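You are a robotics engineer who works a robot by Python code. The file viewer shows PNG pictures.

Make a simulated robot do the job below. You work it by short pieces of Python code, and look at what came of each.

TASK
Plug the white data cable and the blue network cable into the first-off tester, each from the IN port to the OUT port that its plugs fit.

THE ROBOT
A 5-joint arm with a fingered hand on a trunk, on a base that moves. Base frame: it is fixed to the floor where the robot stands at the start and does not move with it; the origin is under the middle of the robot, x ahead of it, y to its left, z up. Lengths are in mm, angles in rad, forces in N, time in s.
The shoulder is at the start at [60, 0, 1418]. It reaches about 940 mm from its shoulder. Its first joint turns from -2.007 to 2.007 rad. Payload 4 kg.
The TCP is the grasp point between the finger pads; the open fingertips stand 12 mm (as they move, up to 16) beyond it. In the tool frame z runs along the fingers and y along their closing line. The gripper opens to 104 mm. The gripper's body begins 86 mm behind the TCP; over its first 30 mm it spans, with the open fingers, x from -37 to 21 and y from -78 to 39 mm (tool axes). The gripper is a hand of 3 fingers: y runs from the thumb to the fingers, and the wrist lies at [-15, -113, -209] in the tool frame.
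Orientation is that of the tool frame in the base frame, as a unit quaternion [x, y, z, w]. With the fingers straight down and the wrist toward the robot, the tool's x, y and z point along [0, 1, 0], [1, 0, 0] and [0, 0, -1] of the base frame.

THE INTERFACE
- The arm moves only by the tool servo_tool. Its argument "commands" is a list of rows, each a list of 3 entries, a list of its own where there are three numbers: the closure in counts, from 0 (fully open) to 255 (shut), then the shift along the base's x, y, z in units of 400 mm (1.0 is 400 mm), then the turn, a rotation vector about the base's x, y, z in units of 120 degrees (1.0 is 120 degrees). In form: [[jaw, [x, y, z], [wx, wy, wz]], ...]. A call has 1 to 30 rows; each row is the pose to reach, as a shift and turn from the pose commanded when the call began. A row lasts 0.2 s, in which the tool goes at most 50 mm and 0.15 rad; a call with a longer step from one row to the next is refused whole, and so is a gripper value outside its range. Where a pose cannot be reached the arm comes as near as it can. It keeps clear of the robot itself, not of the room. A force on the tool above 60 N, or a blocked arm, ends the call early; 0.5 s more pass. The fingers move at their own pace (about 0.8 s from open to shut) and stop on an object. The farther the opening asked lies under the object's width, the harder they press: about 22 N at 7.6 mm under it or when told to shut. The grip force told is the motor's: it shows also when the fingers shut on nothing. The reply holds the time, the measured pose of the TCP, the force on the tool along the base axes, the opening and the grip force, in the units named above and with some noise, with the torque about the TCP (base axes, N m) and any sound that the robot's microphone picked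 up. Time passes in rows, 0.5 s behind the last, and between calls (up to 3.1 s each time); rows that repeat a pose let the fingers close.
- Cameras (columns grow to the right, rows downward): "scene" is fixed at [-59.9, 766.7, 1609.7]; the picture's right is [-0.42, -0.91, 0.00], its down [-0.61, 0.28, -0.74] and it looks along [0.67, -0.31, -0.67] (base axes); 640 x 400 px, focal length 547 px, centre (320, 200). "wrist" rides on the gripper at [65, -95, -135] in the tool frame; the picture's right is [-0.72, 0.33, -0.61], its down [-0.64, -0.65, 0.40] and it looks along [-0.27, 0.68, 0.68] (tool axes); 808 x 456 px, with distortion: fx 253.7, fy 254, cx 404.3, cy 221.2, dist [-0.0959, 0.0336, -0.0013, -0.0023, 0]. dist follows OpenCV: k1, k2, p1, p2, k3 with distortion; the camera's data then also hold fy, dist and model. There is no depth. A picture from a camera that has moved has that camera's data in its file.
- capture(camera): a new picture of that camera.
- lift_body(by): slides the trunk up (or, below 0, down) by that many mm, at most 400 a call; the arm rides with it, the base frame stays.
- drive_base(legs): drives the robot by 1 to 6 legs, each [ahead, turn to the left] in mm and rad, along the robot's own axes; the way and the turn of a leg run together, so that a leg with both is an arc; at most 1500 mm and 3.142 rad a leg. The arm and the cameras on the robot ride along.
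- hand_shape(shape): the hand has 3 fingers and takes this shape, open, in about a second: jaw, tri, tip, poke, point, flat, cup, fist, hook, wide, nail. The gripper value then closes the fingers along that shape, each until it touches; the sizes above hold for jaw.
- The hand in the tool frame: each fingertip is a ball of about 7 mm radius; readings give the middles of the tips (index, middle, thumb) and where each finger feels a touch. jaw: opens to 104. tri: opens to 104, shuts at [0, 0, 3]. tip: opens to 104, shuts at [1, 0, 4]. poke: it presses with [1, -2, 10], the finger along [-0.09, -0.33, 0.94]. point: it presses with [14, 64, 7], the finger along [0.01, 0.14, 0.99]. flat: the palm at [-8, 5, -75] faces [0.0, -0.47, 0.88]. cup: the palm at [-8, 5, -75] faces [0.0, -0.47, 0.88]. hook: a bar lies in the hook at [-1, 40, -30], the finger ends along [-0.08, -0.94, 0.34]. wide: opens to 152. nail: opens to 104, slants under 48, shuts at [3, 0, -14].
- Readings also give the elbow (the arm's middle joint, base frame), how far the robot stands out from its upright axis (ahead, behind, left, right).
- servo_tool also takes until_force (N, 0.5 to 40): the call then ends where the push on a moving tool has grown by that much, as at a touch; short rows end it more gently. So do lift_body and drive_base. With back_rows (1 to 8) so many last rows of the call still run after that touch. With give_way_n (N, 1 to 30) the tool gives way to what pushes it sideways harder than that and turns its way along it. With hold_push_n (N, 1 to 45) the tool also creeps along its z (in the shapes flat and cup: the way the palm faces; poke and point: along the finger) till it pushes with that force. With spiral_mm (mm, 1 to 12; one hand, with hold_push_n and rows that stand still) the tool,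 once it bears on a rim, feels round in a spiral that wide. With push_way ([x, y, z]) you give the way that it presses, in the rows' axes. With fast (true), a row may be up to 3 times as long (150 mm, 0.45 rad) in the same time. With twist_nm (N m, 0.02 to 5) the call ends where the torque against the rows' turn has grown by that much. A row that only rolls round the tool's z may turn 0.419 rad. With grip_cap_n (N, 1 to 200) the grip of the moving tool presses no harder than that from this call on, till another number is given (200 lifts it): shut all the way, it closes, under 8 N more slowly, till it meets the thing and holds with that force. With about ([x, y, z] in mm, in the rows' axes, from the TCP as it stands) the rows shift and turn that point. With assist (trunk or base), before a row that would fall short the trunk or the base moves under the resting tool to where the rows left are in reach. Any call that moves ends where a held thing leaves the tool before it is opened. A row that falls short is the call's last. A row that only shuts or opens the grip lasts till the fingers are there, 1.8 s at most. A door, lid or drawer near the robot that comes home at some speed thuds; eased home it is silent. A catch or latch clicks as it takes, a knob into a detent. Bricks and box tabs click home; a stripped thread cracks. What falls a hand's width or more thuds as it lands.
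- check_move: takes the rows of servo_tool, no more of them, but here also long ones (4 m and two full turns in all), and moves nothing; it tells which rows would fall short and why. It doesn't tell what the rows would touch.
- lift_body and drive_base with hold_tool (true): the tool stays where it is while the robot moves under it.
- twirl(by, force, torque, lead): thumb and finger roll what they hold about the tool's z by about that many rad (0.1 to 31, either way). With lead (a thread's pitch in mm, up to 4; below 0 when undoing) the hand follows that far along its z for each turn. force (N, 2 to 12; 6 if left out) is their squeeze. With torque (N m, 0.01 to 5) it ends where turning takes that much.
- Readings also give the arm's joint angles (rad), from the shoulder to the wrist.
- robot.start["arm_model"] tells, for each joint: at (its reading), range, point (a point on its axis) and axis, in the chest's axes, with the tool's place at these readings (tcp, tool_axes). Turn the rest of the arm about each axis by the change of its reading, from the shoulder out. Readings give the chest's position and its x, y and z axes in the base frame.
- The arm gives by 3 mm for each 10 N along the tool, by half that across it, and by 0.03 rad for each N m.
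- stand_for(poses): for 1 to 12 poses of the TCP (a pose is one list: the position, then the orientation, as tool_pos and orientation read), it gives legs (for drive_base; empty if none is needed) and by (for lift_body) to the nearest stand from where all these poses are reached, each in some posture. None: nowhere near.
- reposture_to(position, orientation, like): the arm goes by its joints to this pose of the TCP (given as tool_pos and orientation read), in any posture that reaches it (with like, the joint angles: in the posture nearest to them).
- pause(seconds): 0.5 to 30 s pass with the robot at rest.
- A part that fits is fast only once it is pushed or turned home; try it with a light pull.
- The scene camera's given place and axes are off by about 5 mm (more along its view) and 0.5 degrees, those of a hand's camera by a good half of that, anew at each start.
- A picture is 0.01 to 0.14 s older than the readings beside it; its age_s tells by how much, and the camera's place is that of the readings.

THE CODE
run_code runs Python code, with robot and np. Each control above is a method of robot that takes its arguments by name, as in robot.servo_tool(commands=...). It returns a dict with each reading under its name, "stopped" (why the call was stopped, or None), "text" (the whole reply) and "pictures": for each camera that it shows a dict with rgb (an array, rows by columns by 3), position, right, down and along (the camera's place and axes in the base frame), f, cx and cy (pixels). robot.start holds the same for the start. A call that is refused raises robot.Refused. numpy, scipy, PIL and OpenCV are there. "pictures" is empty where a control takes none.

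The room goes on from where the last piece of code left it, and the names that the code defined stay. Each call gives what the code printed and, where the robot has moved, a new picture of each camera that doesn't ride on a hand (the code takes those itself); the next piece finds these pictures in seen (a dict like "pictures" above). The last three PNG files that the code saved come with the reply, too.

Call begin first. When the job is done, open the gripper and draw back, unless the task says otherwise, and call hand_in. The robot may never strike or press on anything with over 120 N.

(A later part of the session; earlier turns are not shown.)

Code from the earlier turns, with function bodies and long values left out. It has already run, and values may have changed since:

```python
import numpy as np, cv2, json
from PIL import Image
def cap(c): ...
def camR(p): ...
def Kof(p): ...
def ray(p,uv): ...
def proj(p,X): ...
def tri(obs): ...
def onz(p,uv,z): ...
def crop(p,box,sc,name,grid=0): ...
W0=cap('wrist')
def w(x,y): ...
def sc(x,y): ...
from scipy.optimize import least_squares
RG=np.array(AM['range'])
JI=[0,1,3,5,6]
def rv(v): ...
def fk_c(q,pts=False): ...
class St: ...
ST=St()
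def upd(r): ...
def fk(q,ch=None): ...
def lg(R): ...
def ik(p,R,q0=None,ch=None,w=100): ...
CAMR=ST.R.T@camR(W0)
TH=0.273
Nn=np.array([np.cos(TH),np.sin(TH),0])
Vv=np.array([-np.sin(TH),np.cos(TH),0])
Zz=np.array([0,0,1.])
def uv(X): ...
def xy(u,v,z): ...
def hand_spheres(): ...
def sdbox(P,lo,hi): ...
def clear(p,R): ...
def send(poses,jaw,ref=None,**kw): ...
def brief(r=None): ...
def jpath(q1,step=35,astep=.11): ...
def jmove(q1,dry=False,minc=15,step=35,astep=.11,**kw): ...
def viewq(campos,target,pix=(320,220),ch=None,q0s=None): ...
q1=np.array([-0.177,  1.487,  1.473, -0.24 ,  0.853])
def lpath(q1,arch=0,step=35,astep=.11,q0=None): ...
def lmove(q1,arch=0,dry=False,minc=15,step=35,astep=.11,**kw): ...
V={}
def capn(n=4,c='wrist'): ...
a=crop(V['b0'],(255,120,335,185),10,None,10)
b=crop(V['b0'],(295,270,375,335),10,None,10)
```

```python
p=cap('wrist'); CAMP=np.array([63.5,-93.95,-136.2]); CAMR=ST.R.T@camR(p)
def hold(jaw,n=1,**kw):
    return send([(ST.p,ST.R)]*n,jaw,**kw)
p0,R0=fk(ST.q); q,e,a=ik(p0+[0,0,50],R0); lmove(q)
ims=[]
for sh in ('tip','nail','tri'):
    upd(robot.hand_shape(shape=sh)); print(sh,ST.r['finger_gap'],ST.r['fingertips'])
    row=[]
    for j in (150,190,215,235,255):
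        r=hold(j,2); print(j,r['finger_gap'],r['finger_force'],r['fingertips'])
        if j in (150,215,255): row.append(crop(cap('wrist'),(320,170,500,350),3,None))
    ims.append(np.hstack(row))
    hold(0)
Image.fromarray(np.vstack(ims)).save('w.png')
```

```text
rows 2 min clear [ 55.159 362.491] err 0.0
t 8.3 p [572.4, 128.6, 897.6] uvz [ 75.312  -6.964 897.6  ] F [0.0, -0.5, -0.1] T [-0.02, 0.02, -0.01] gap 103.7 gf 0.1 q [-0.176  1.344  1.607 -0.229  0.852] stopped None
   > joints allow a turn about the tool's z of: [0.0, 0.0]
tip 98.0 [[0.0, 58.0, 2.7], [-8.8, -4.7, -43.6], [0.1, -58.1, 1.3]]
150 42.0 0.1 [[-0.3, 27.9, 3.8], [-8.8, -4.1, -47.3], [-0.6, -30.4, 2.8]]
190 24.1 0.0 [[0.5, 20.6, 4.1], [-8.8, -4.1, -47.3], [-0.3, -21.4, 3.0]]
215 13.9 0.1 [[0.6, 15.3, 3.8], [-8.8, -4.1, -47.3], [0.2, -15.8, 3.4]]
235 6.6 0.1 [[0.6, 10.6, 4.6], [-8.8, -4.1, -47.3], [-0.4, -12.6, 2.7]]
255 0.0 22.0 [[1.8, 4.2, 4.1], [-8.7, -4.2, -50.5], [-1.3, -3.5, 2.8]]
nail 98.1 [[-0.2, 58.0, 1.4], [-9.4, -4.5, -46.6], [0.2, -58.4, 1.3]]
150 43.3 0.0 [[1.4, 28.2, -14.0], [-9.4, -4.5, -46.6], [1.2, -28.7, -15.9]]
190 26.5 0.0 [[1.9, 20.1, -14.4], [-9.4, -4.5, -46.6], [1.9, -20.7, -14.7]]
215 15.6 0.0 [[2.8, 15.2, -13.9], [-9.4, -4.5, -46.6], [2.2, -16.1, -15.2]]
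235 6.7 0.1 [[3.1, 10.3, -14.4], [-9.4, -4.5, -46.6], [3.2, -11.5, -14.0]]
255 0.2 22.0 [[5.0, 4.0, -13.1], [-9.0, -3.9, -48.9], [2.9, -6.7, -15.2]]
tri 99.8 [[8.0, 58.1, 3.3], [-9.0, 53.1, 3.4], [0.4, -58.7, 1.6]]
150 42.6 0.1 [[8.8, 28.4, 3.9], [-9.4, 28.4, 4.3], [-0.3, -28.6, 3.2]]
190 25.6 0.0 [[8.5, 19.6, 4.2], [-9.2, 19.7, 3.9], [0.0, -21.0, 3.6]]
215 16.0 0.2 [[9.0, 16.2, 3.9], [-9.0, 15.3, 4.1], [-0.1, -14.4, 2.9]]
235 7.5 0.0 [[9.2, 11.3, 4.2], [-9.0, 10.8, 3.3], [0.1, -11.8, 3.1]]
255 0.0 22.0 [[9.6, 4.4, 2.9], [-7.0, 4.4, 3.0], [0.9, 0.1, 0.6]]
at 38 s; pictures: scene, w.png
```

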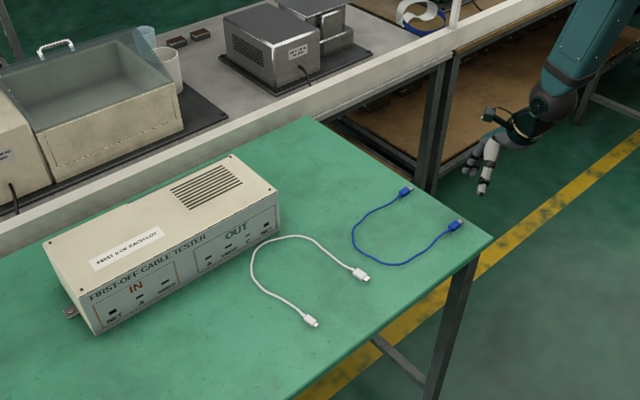

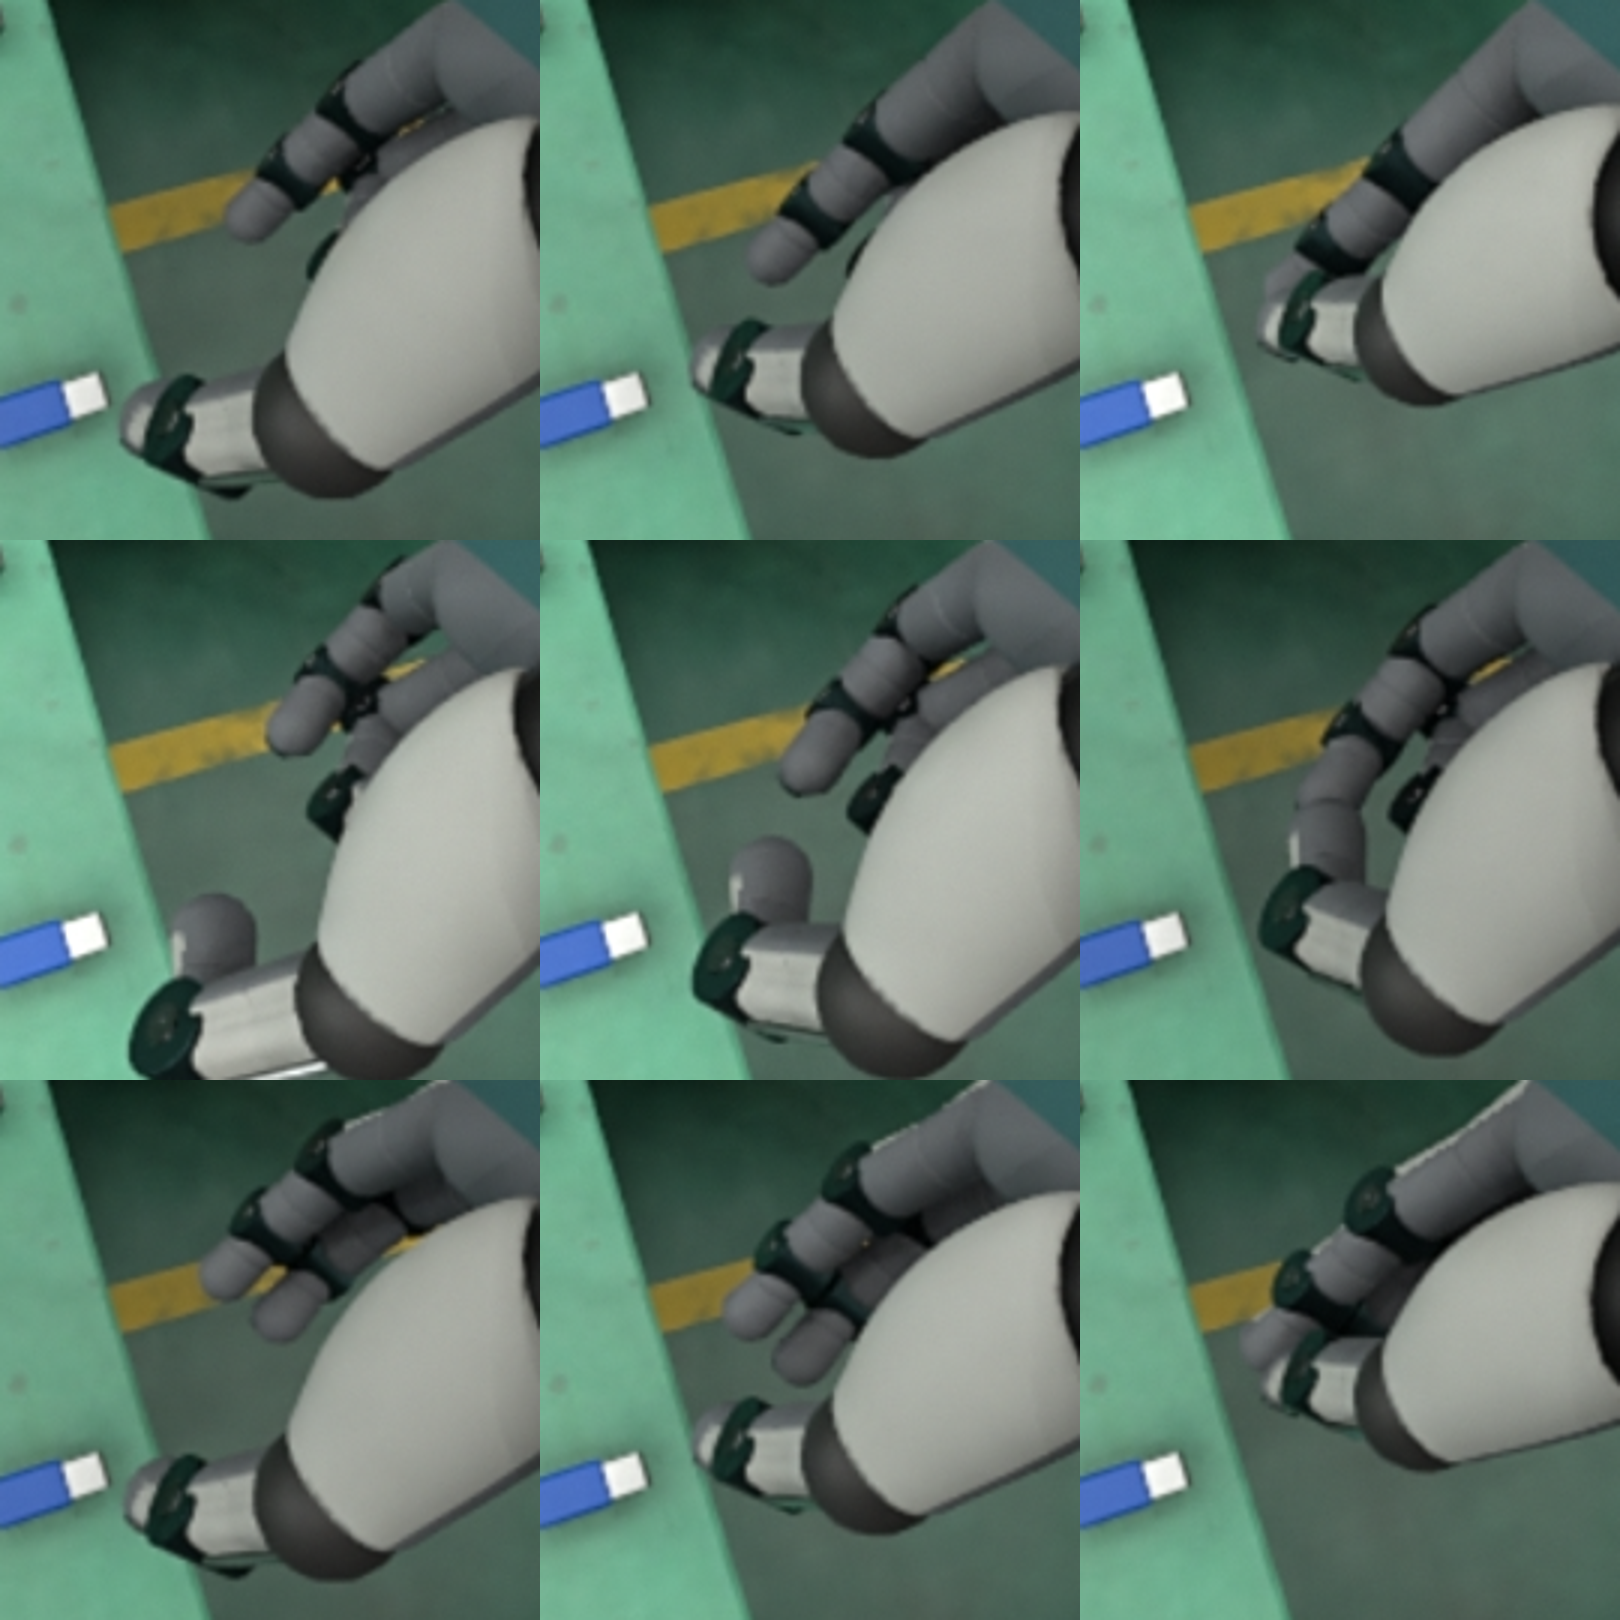

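```python
upd(robot.hand_shape(shape='tip')); hold(150,2)
qp=np.array([-0.9,0.75,2.05,-0.5,0.0]); print(fk(qp)[0],uv(fk(qp)[0]))
lmove(qp); upd(robot.pause(seconds=.6))
crop(cap('wrist'),(0,0,808,456),2,'w.png',50);
```

```text
[ 399.177  452.095 1136.732] [  -4.275  351.256 1136.732]
rows 15 min clear [ 90.565 266.666] err 0.0
t 44.1 p [396.0, 448.8, 1138.0] uvz [  -8.223  348.94  1138.   ] F [-0.4, 0.1, 1.0] T [-0.02, -0.01, -0.01] gap 42.7 gf 0.1 q [-0.901  0.742  2.061 -0.497 -0.005] stopped None
   > joints allow a turn about the tool's z of: [0.0, 0.0]
at 45 s; pictures: scene, w.png
```

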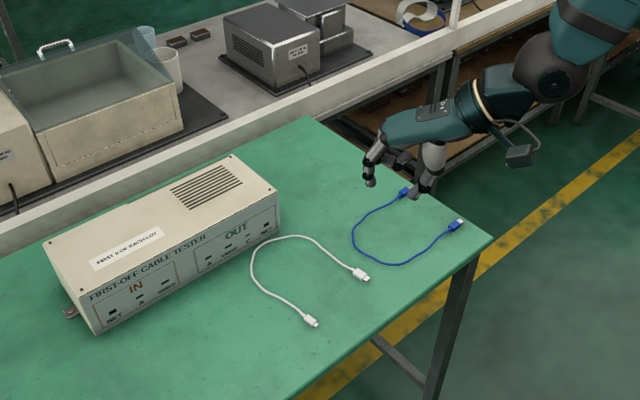

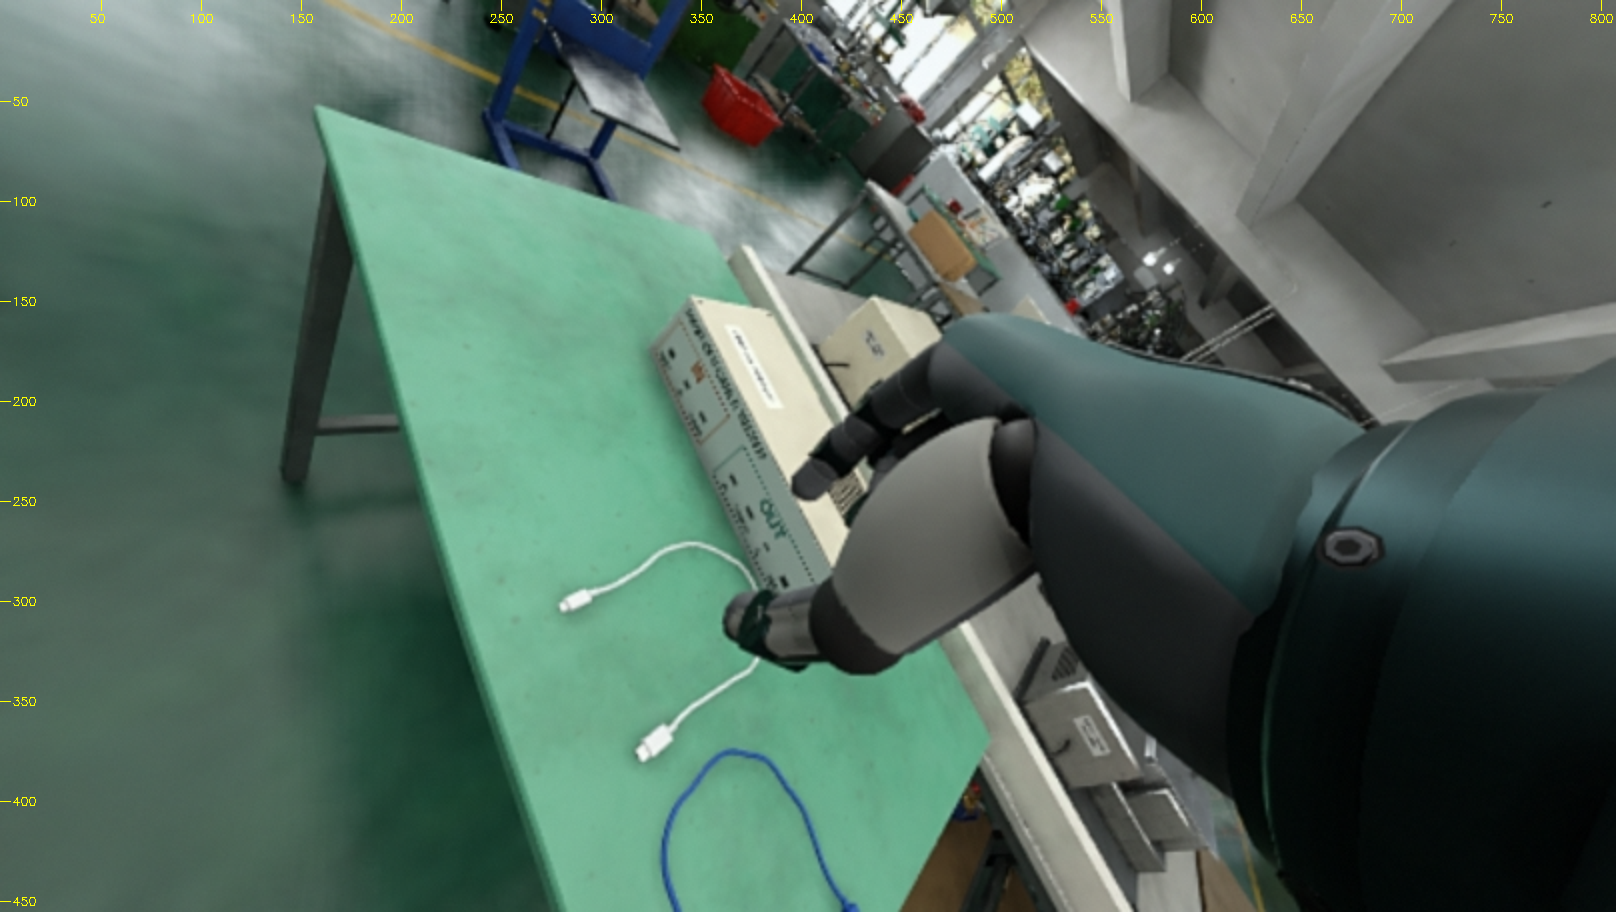

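```python
def wrap(a): return (a+np.pi)%(2*np.pi)-np.pi
def baseuv(): 
    b=uv([ST.base[0],ST.base[1],0]); return np.array([b[0],b[1],wrap(ST.base[2]-TH)])
def legs_to(u,v,h,back=None):
    b=baseuv(); d=np.array([u-b[0],v-b[1]]); L=np.linalg.norm(d)
    if L<3: return [[0.,float(wrap(h-b[2]))]]
    a=np.arctan2(d[1],d[0]); opts=[]
    for sg in (1,-1):
        aa=a if sg>0 else a+np.pi
        t1=wrap(aa-b[2]); t2=wrap(h-aa); opts.append((abs(t1)+abs(t2),[[0.,float(t1)],[float(sg*L),0.],[0.,float(t2)]]))
    l=min(opts)[1] if back is None else opts[1 if back else 0][1]
    return [x for x in l if abs(x[0])>1 or abs(x[1])>.003]
def drive(u,v,h,back=None,**kw):
    l=legs_to(u,v,h,back); print('legs',np.array(l).tolist()); r=upd(robot.drive_base(legs=l,**kw)); brief(); print('base',baseuv(),r['stands out']); return r
print(baseuv())
drive(-480,380,0,back=True)
```

```text
[-510.471   24.231   -0.271]
legs [[0.0, -1.3852369998945555], [-357.071100458661, 0.0], [0.0, 1.6562369998945545]]
t 54.3 p [192.1, 885.7, 1137.0] uvz [ -86.774  824.635 1137.   ] F [-0.5, 0.5, -0.5] T [-0.03, 0.01, 0.03] gap 42.7 gf 0.0 q [-0.902  0.742  2.063 -0.501 -0.002] stopped None
base [-479.035  372.763    0.007] [434.0, 286.0, 492.0, 326.0]
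at 54 s; pictures: scene
```

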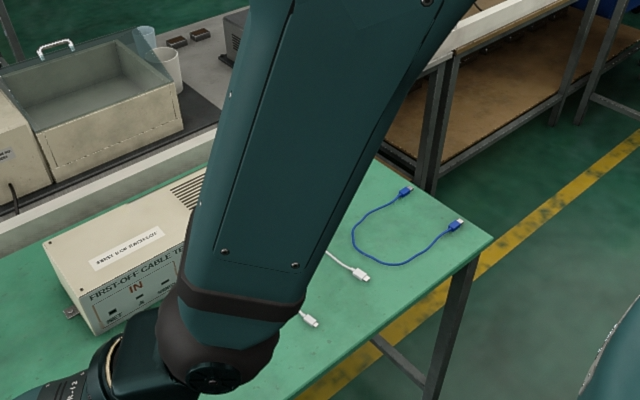

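```python
upd(robot.lift_body(by=-200)); brief()
def show_views(L):
    for tgt,cp,pix in L:
        print(uv(tgt),uv(cp),pix)
        for o in viewq(cp,tgt,pix): print('   ',o[0],round(o[1],1),np.array(o[2]))
show_views([(xy(87,415,808),xy(-60,415,880),(250,220)),(xy(100,276,808),xy(-50,290,880),(250,220)),(xy(95,345,808),xy(20,345,1000),(250,220)),
 (xy(292,420,843),xy(110,420,900),(300,220)),(xy(292,630,843),xy(110,600,900),(300,220))])
```

```text
t 57.3 p [192.5, 884.8, 938.1] uvz [-86.632 823.661 938.1  ] F [-0.9, 0.6, -0.5] T [-0.01, -0.01, 0.01] gap 42.7 gf 0.0 q [-0.904  0.742  2.063 -0.499  0.   ] stopped None
[ 87. 415. 808.] [-60. 415. 880.] (250, 220)
    [-0.297  1.181  2.099 -1.252 -2.144] 0.0 [  0.547 177.257]
    [-0.275  1.379  2.047 -1.141  2.972] 16.7 [-53.709 234.927]
[100. 276. 808.] [-50. 290. 880.] (250, 220)
    [-0.021  1.325  2.017 -1.133 -2.972] 11.2 [-81.52  185.476]
    [ 0.396  1.459  1.94  -1.342  1.02 ] 0.0 [-59.218 251.276]
    [ 0.105  1.446  1.981 -1.14   2.481] 0.0 [-69.184 220.129]
[ 95. 345. 808.] [  20.  345. 1000.] (250, 220)
    [ 0.213  0.869  1.927 -0.279 -0.345] 0.0 [ 58.428 111.049]
    [-0.051  0.866  2.146  0.027  2.583] 0.0 [  3.382 253.365]
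[292. 420. 843.] [110. 420. 900.] (300, 220)
    [-0.104  1.167  1.621 -0.97  -1.342] 0.0 [67.    -6.533]
    [-0.186  1.421  1.522 -0.947  2.972] 23.4 [-54.098  24.626]
[292. 630. 843.] [110. 600. 900.] (300, 220)
    [-0.296  1.262  1.448 -0.949 -0.59 ] 13.4 [ 67.183 -11.421]
    [-0.472  1.467  1.345 -0.81   2.972] 39.8 [-54.121  46.562]
at 57 s; pictures: scene
```

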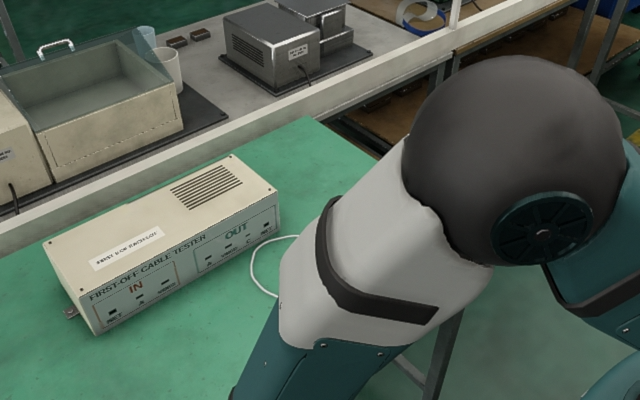

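```python
def camat(p,R):
    c=dict(W0); Rc=R@CAMR; c.update(position=p+R@CAMP,right=Rc[:,0],down=Rc[:,1],along=Rc[:,2]); return c
def bestview(tgt,cp,minc=22,box=(90,335,70,400),ch=None,r6s=(-2.2,-1.2,0,1.2)):
    lo,hi=RG[JI,0]+.05,RG[JI,1]-.05; out=[]
    for r6 in r6s:
        def f(q):
            p,R=fk(q,ch); c=p+R@CAMP; d=(R@CAMR).T@(tgt-c); d[2]=max(d[2],10); px=254*d[:2]/d[2]+[404,221]
            t,b=clear(p,R)
            return np.r_[c-cp,20*max(0,minc-t),20*max(0,minc-b),max(0,box[0]-px[0]),max(0,px[0]-box[1]),max(0,box[2]-px[1]),max(0,px[1]-box[3]),.03*(px-[280,220])]
        so=least_squares(f,np.array([0,1.0,1.7,-.8,r6]),bounds=(lo,hi))
        out.append((so.cost,so.x))
    out.sort(key=lambda a:a[0]); q=out[0][1]; p,R=fk(q,ch)
    print('q',q,'cam',uv(p+R@CAMP),'px',proj(camat(p,R),tgt)[0],'clear',np.array(clear(p,R)),'tcp',uv(p))
    return q
Q={}
Q['wC']=bestview(xy(87,415,808),xy(-30,415,850))
Q['wA']=bestview(xy(100,276,808),xy(-20,280,850))
Q['wtop']=bestview(xy(95,345,808),xy(70,345,990))
Q['out']=bestview(xy(292,400,843),xy(160,400,880))
Q['in']=bestview(xy(292,640,843),xy(160,640,880))
```

```text
q [-0.14   1.21   1.999 -1.395 -1.392] cam [-30. 415. 850.] px [282.623 220.14 ] clear [ 25.758 118.711] tcp [145.989 422.191 869.636]
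q [ 0.117  1.241  1.929 -1.307 -1.817] cam [-20.35  280.165 850.85 ] px [335.573 180.393] clear [ 21.998 105.497] tcp [156.041 268.932 863.867]
q [ 0.153  1.031  1.551  0.206 -0.647] cam [ 69.976 345.028 990.044] px [264.161 209.861] clear [22.    67.021] tcp [148.855 277.678 846.338]
q [-0.054  1.258  1.473 -1.153 -1.302] cam [158.582 399.851 892.844] px [222.171 171.957] clear [59.844 21.954] tcp [325.438 385.969 950.946]
q [-0.464  1.392  1.17  -0.979 -1.504] cam [157.257 638.652 884.827] px [157.531 259.27 ] clear [51.827 21.99 ] tcp [310.454 703.604 945.828]
at 57 s; pictures: none, as the robot has not moved
```

```python
def look(name,n=4):
    upd(robot.pause(seconds=.8)); V[name]=capn(n); V[name]['tool']=(ST.p.copy(),ST.R.copy()); return V[name]
def around(p,X,h=30,sc=10,name=None,grid=10):
    c=proj(p,X)[0].round().astype(int); return crop(p,(c[0]-h,c[1]-h,c[0]+h,c[1]+h),sc,name,grid)
lmove(Q['wC'],arch=30); p=look('wC'); crop(p,(0,0,808,456),2,'w.png',50)
a=around(p,xy(87,415,808),40)
lmove(Q['wA'],arch=15); p=look('wA'); crop(p,(0,0,808,456),2,'w2.png',50)
b=around(p,xy(100,276,808),40)
Image.fromarray(np.hstack([a,b])).save('w3.png')
```

```text
rows 15 min clear [ 25.758 118.711] err 0.0
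t 60.7 p [521.9, 563.6, 870.0] uvz [143.967 425.543 870.   ] F [-0.4, -0.5, -0.9] T [-0.02, -0.01, 0.05] gap 42.7 gf 0.1 q [-0.145  1.21   2.002 -1.4   -1.391] stopped None
   > joints allow a turn about the tool's z of: [0.0, -0.349]
rows 5 min clear [ 21.936 105.523] err 0.0
t 63.0 p [577.5, 415.0, 859.9] uvz [157.442 267.455 859.9  ] F [-0.3, 0.0, 0.6] T [-0.01, -0.01, -0.01] gap 42.7 gf 0.0 q [ 0.119  1.253  1.915 -1.304 -1.822] stopped None
   > joints allow a turn about the tool's z of: [0.0, 0.0]
at 64 s; pictures: scene, w.png, w2.png, w3.png
```

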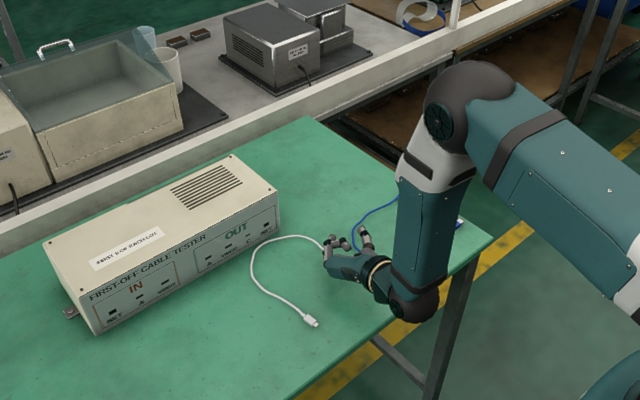

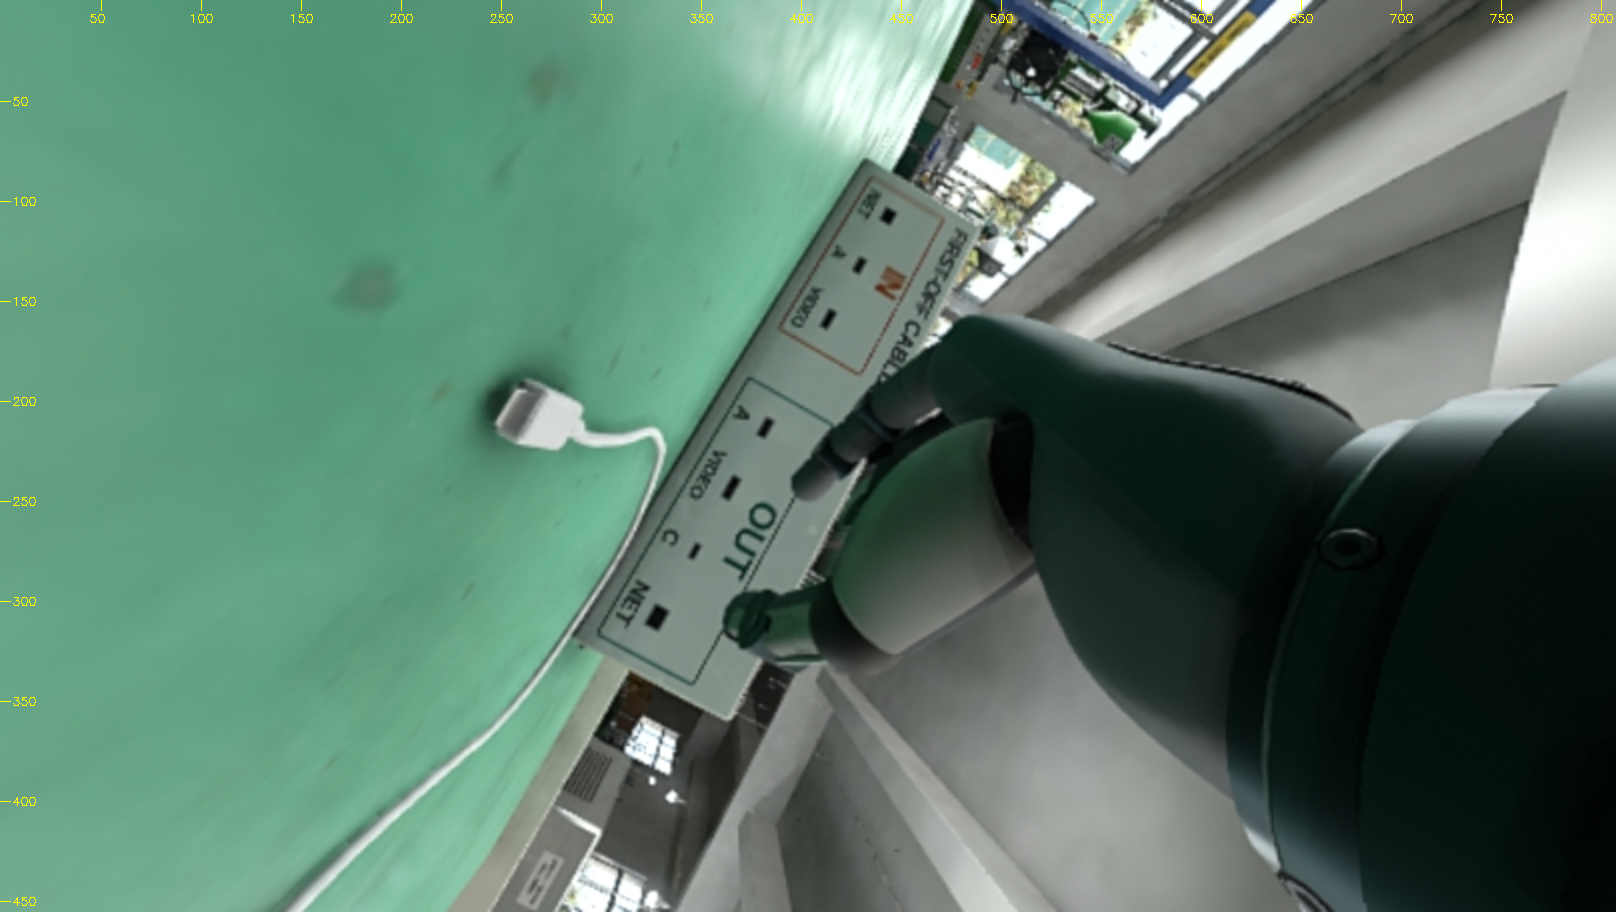

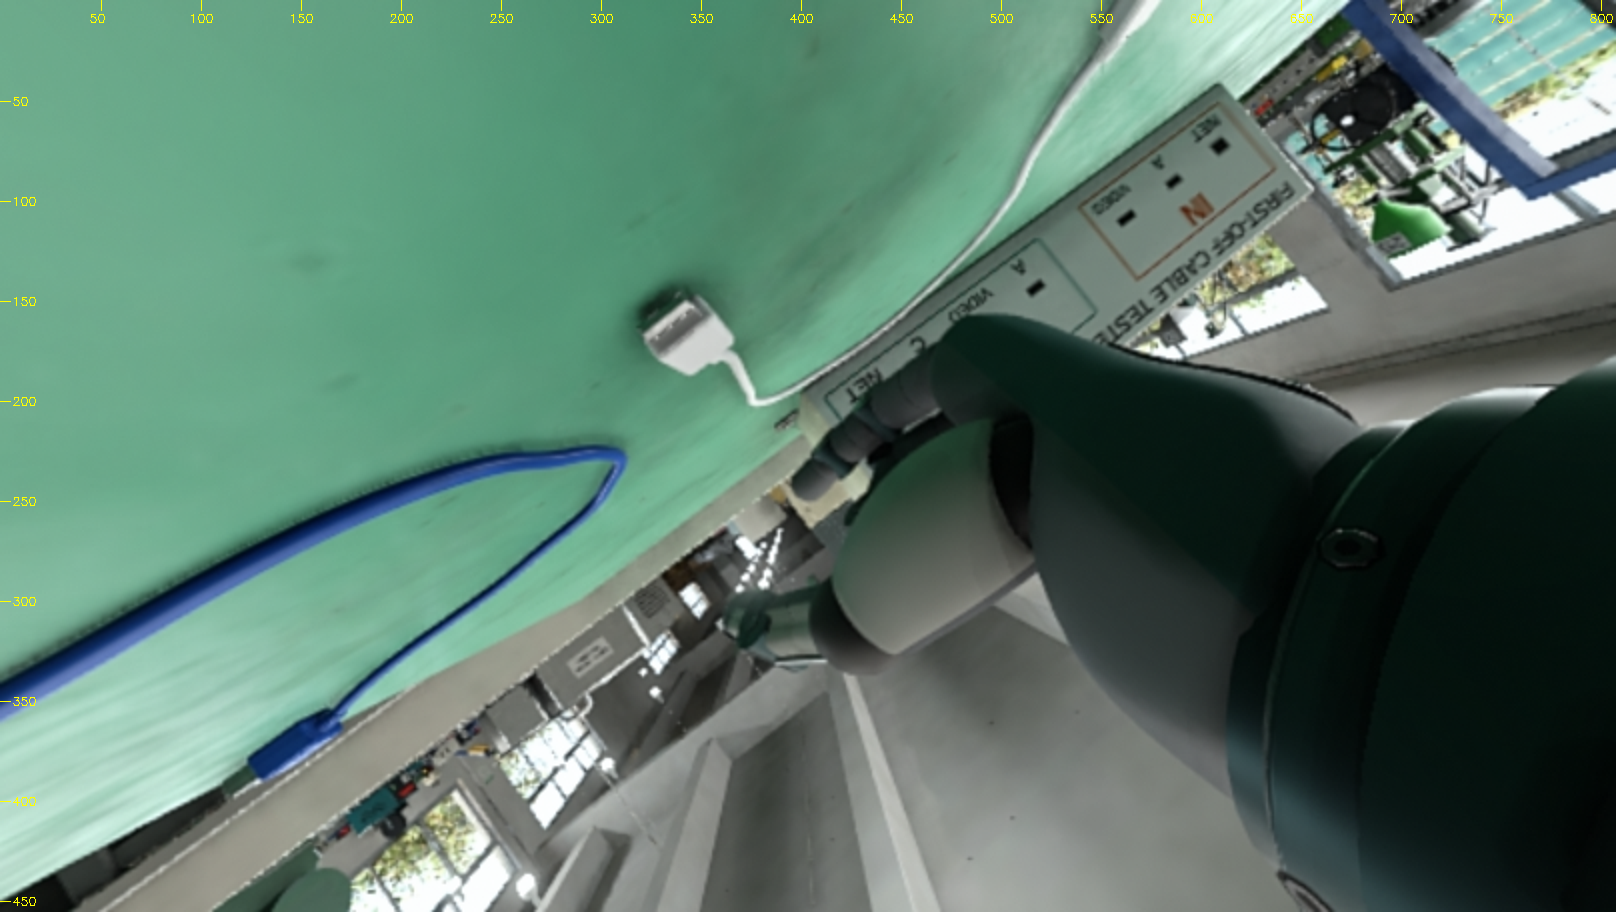

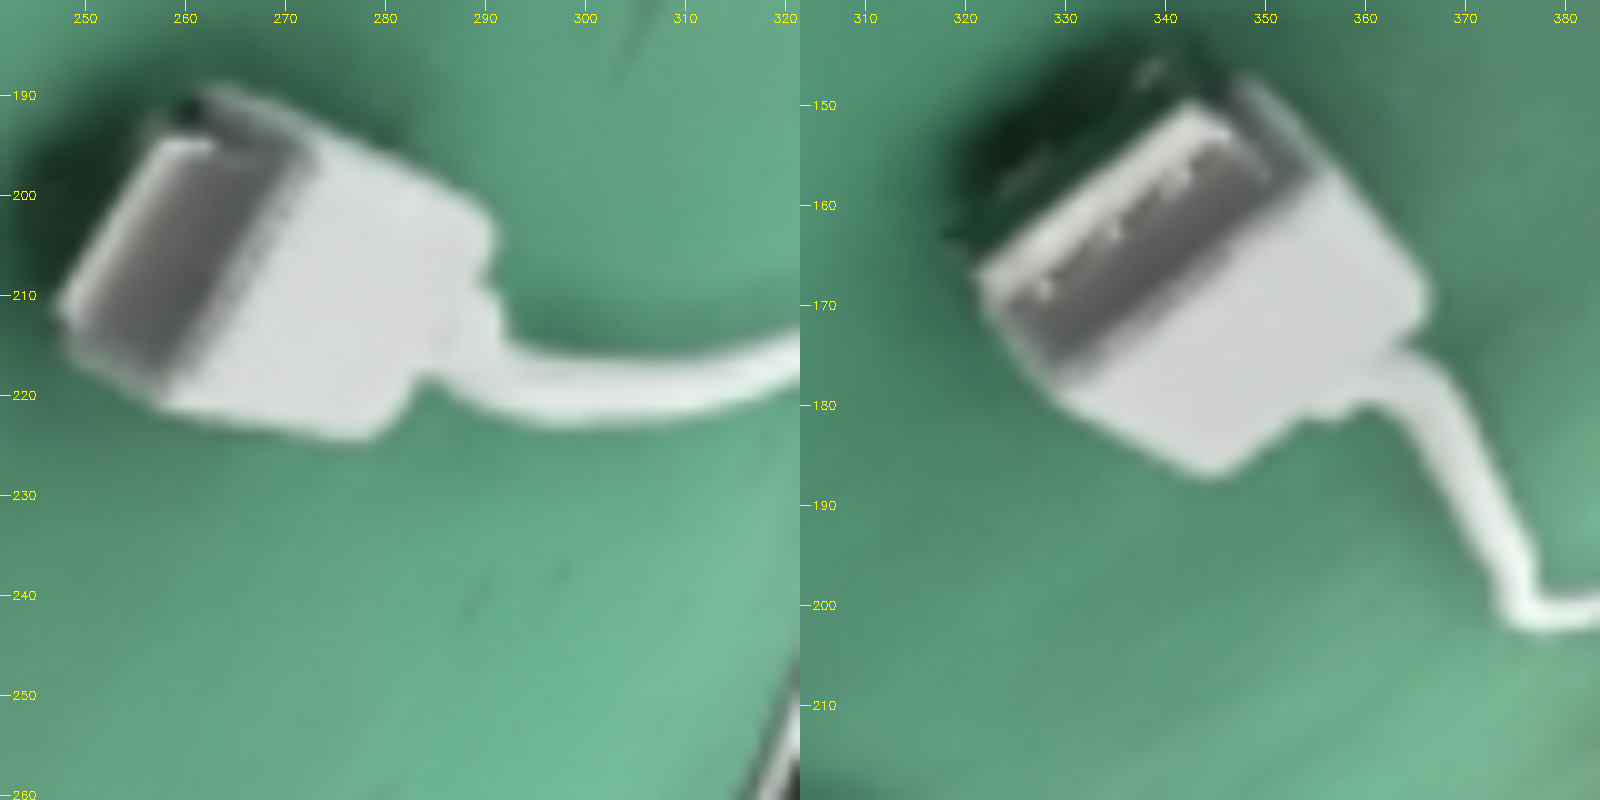

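```python
def rect(p,O,ex,ey,w,h,sc,grid=10,lab=(0,0),sg=(1,1)):
    # image of plane: centre O, ex to the right, ey up; w,h mm
    xs=(np.arange(int(w*sc))+.5)/sc-w/2; ys=h/2-(np.arange(int(h*sc))+.5)/sc
    X=O+xs[None,:,None]*ex+ys[:,None,None]*ey
    Xc=(X-np.array(p['position']))@camR(p); x=Xc[...,0]/Xc[...,2]; y=Xc[...,1]/Xc[...,2]
    K,d=Kof(p); r2=x*x+y*y; k=1+d[0]*r2+d[1]*r2*r2
    xd=x*k+2*d[2]*x*y+d[3]*(r2+2*x*x); yd=y*k+d[2]*(r2+2*y*y)+2*d[3]*x*y
    a=cv2.remap(p['rgb'],(K[0,0]*xd+K[0,2]).astype('f4'),(K[1,1]*yd+K[1,2]).astype('f4'),cv2.INTER_CUBIC)
    if grid:
        for g in np.arange(np.ceil((lab[0]-w/2)/grid)*grid,lab[0]+w/2,grid):
            X_=int(((g-lab[0])*sg[0]+w/2)*sc); cv2.line(a,(X_,0),(X_,10),(255,255,0),1); cv2.putText(a,'%d'%g,(X_-12,22),0,.4,(255,255,0),1)
        for g in np.arange(np.ceil((lab[1]-h/2)/grid)*grid,lab[1]+h/2,grid):
            Y_=int((h/2-(g-lab[1])*sg[1])*sc); cv2.line(a,(0,Y_),(10,Y_),(255,255,0),1); cv2.putText(a,'%d'%g,(12,Y_+4),0,.4,(255,255,0),1)
    return a
def face(p,v,z=843,u=292,w=200,h=80,sc=8,grid=10): return rect(p,xy(u,v,z),-Vv,Zz,w,h,sc,grid,(v,z),(-1,1))
def top(p,u,v,z,w=70,h=70,sc=10,grid=10): return rect(p,xy(u,v,z),-Vv,Nn,w,h,sc,grid,(v,u),(-1,1))
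def save(a,n='w.png'): Image.fromarray(a).save(n)
lmove(Q['wtop'],arch=50); p=look('wtop')
save(np.hstack([top(p,87,415,812),top(p,103,276,812)]),'w.png')
p0,R0=fk(ST.q); lmove(ik(p0+[0,0,120],R0)[0])
lmove(Q['out'],arch=20); p=look('out'); crop(p,(0,0,808,456),2,'w3.png',50)
a=face(p,425)
lmove(Q['in'],arch=10); p=look('in')
save(np.vstack([a,face(p,630)]),'w2.png')
```

```text
rows 14 min clear [21.937 66.98 ] err 0.0
t 67.2 p [565.6, 423.8, 849.0] uvz [148.356 279.138 849.   ] F [0.2, 0.6, -0.9] T [0.05, 0.02, 0.01] gap 42.7 gf 0.1 q [ 0.152  1.023  1.555  0.213 -0.649] stopped None
   > joints allow a turn about the tool's z of: [0.0, 0.0]
rows 4 min clear [54.523 68.116] err 0.0
t 69.2 p [568.4, 422.4, 967.4] uvz [150.674 277.035 967.4  ] F [0.3, 0.7, -0.3] T [-0.01, 0.03, 0.0] gap 42.7 gf 0.1 q [ 0.154  0.773  1.62   0.398 -0.653] stopped None
   > joints allow a turn about the tool's z of: [0.0, 0.0]
rows 14 min clear [59.674 21.696] err 0.0
t 72.6 p [706.1, 574.5, 952.9] uvz [324.284 386.375 952.9  ] F [0.3, -0.1, -1.0] T [-0.01, 0.02, -0.02] gap 42.7 gf 0.1 q [-0.054  1.255  1.475 -1.154 -1.297] stopped None
   > joints allow a turn about the tool's z of: [0.0, 0.0]
rows 10 min clear [51.815 17.268] err 0.0
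t 76.0 p [607.5, 876.1, 948.1] uvz [310.654 703.39  948.1  ] F [-0.1, -0.5, -0.4] T [0.01, -0.02, -0.03] gap 42.7 gf 0.1 q [-0.464  1.388  1.176 -0.983 -1.504] stopped None
   > joints allow a turn about the tool's z of: [0.175, -0.175]
at 77 s; pictures: scene, w.png, w3.png, w2.png
```

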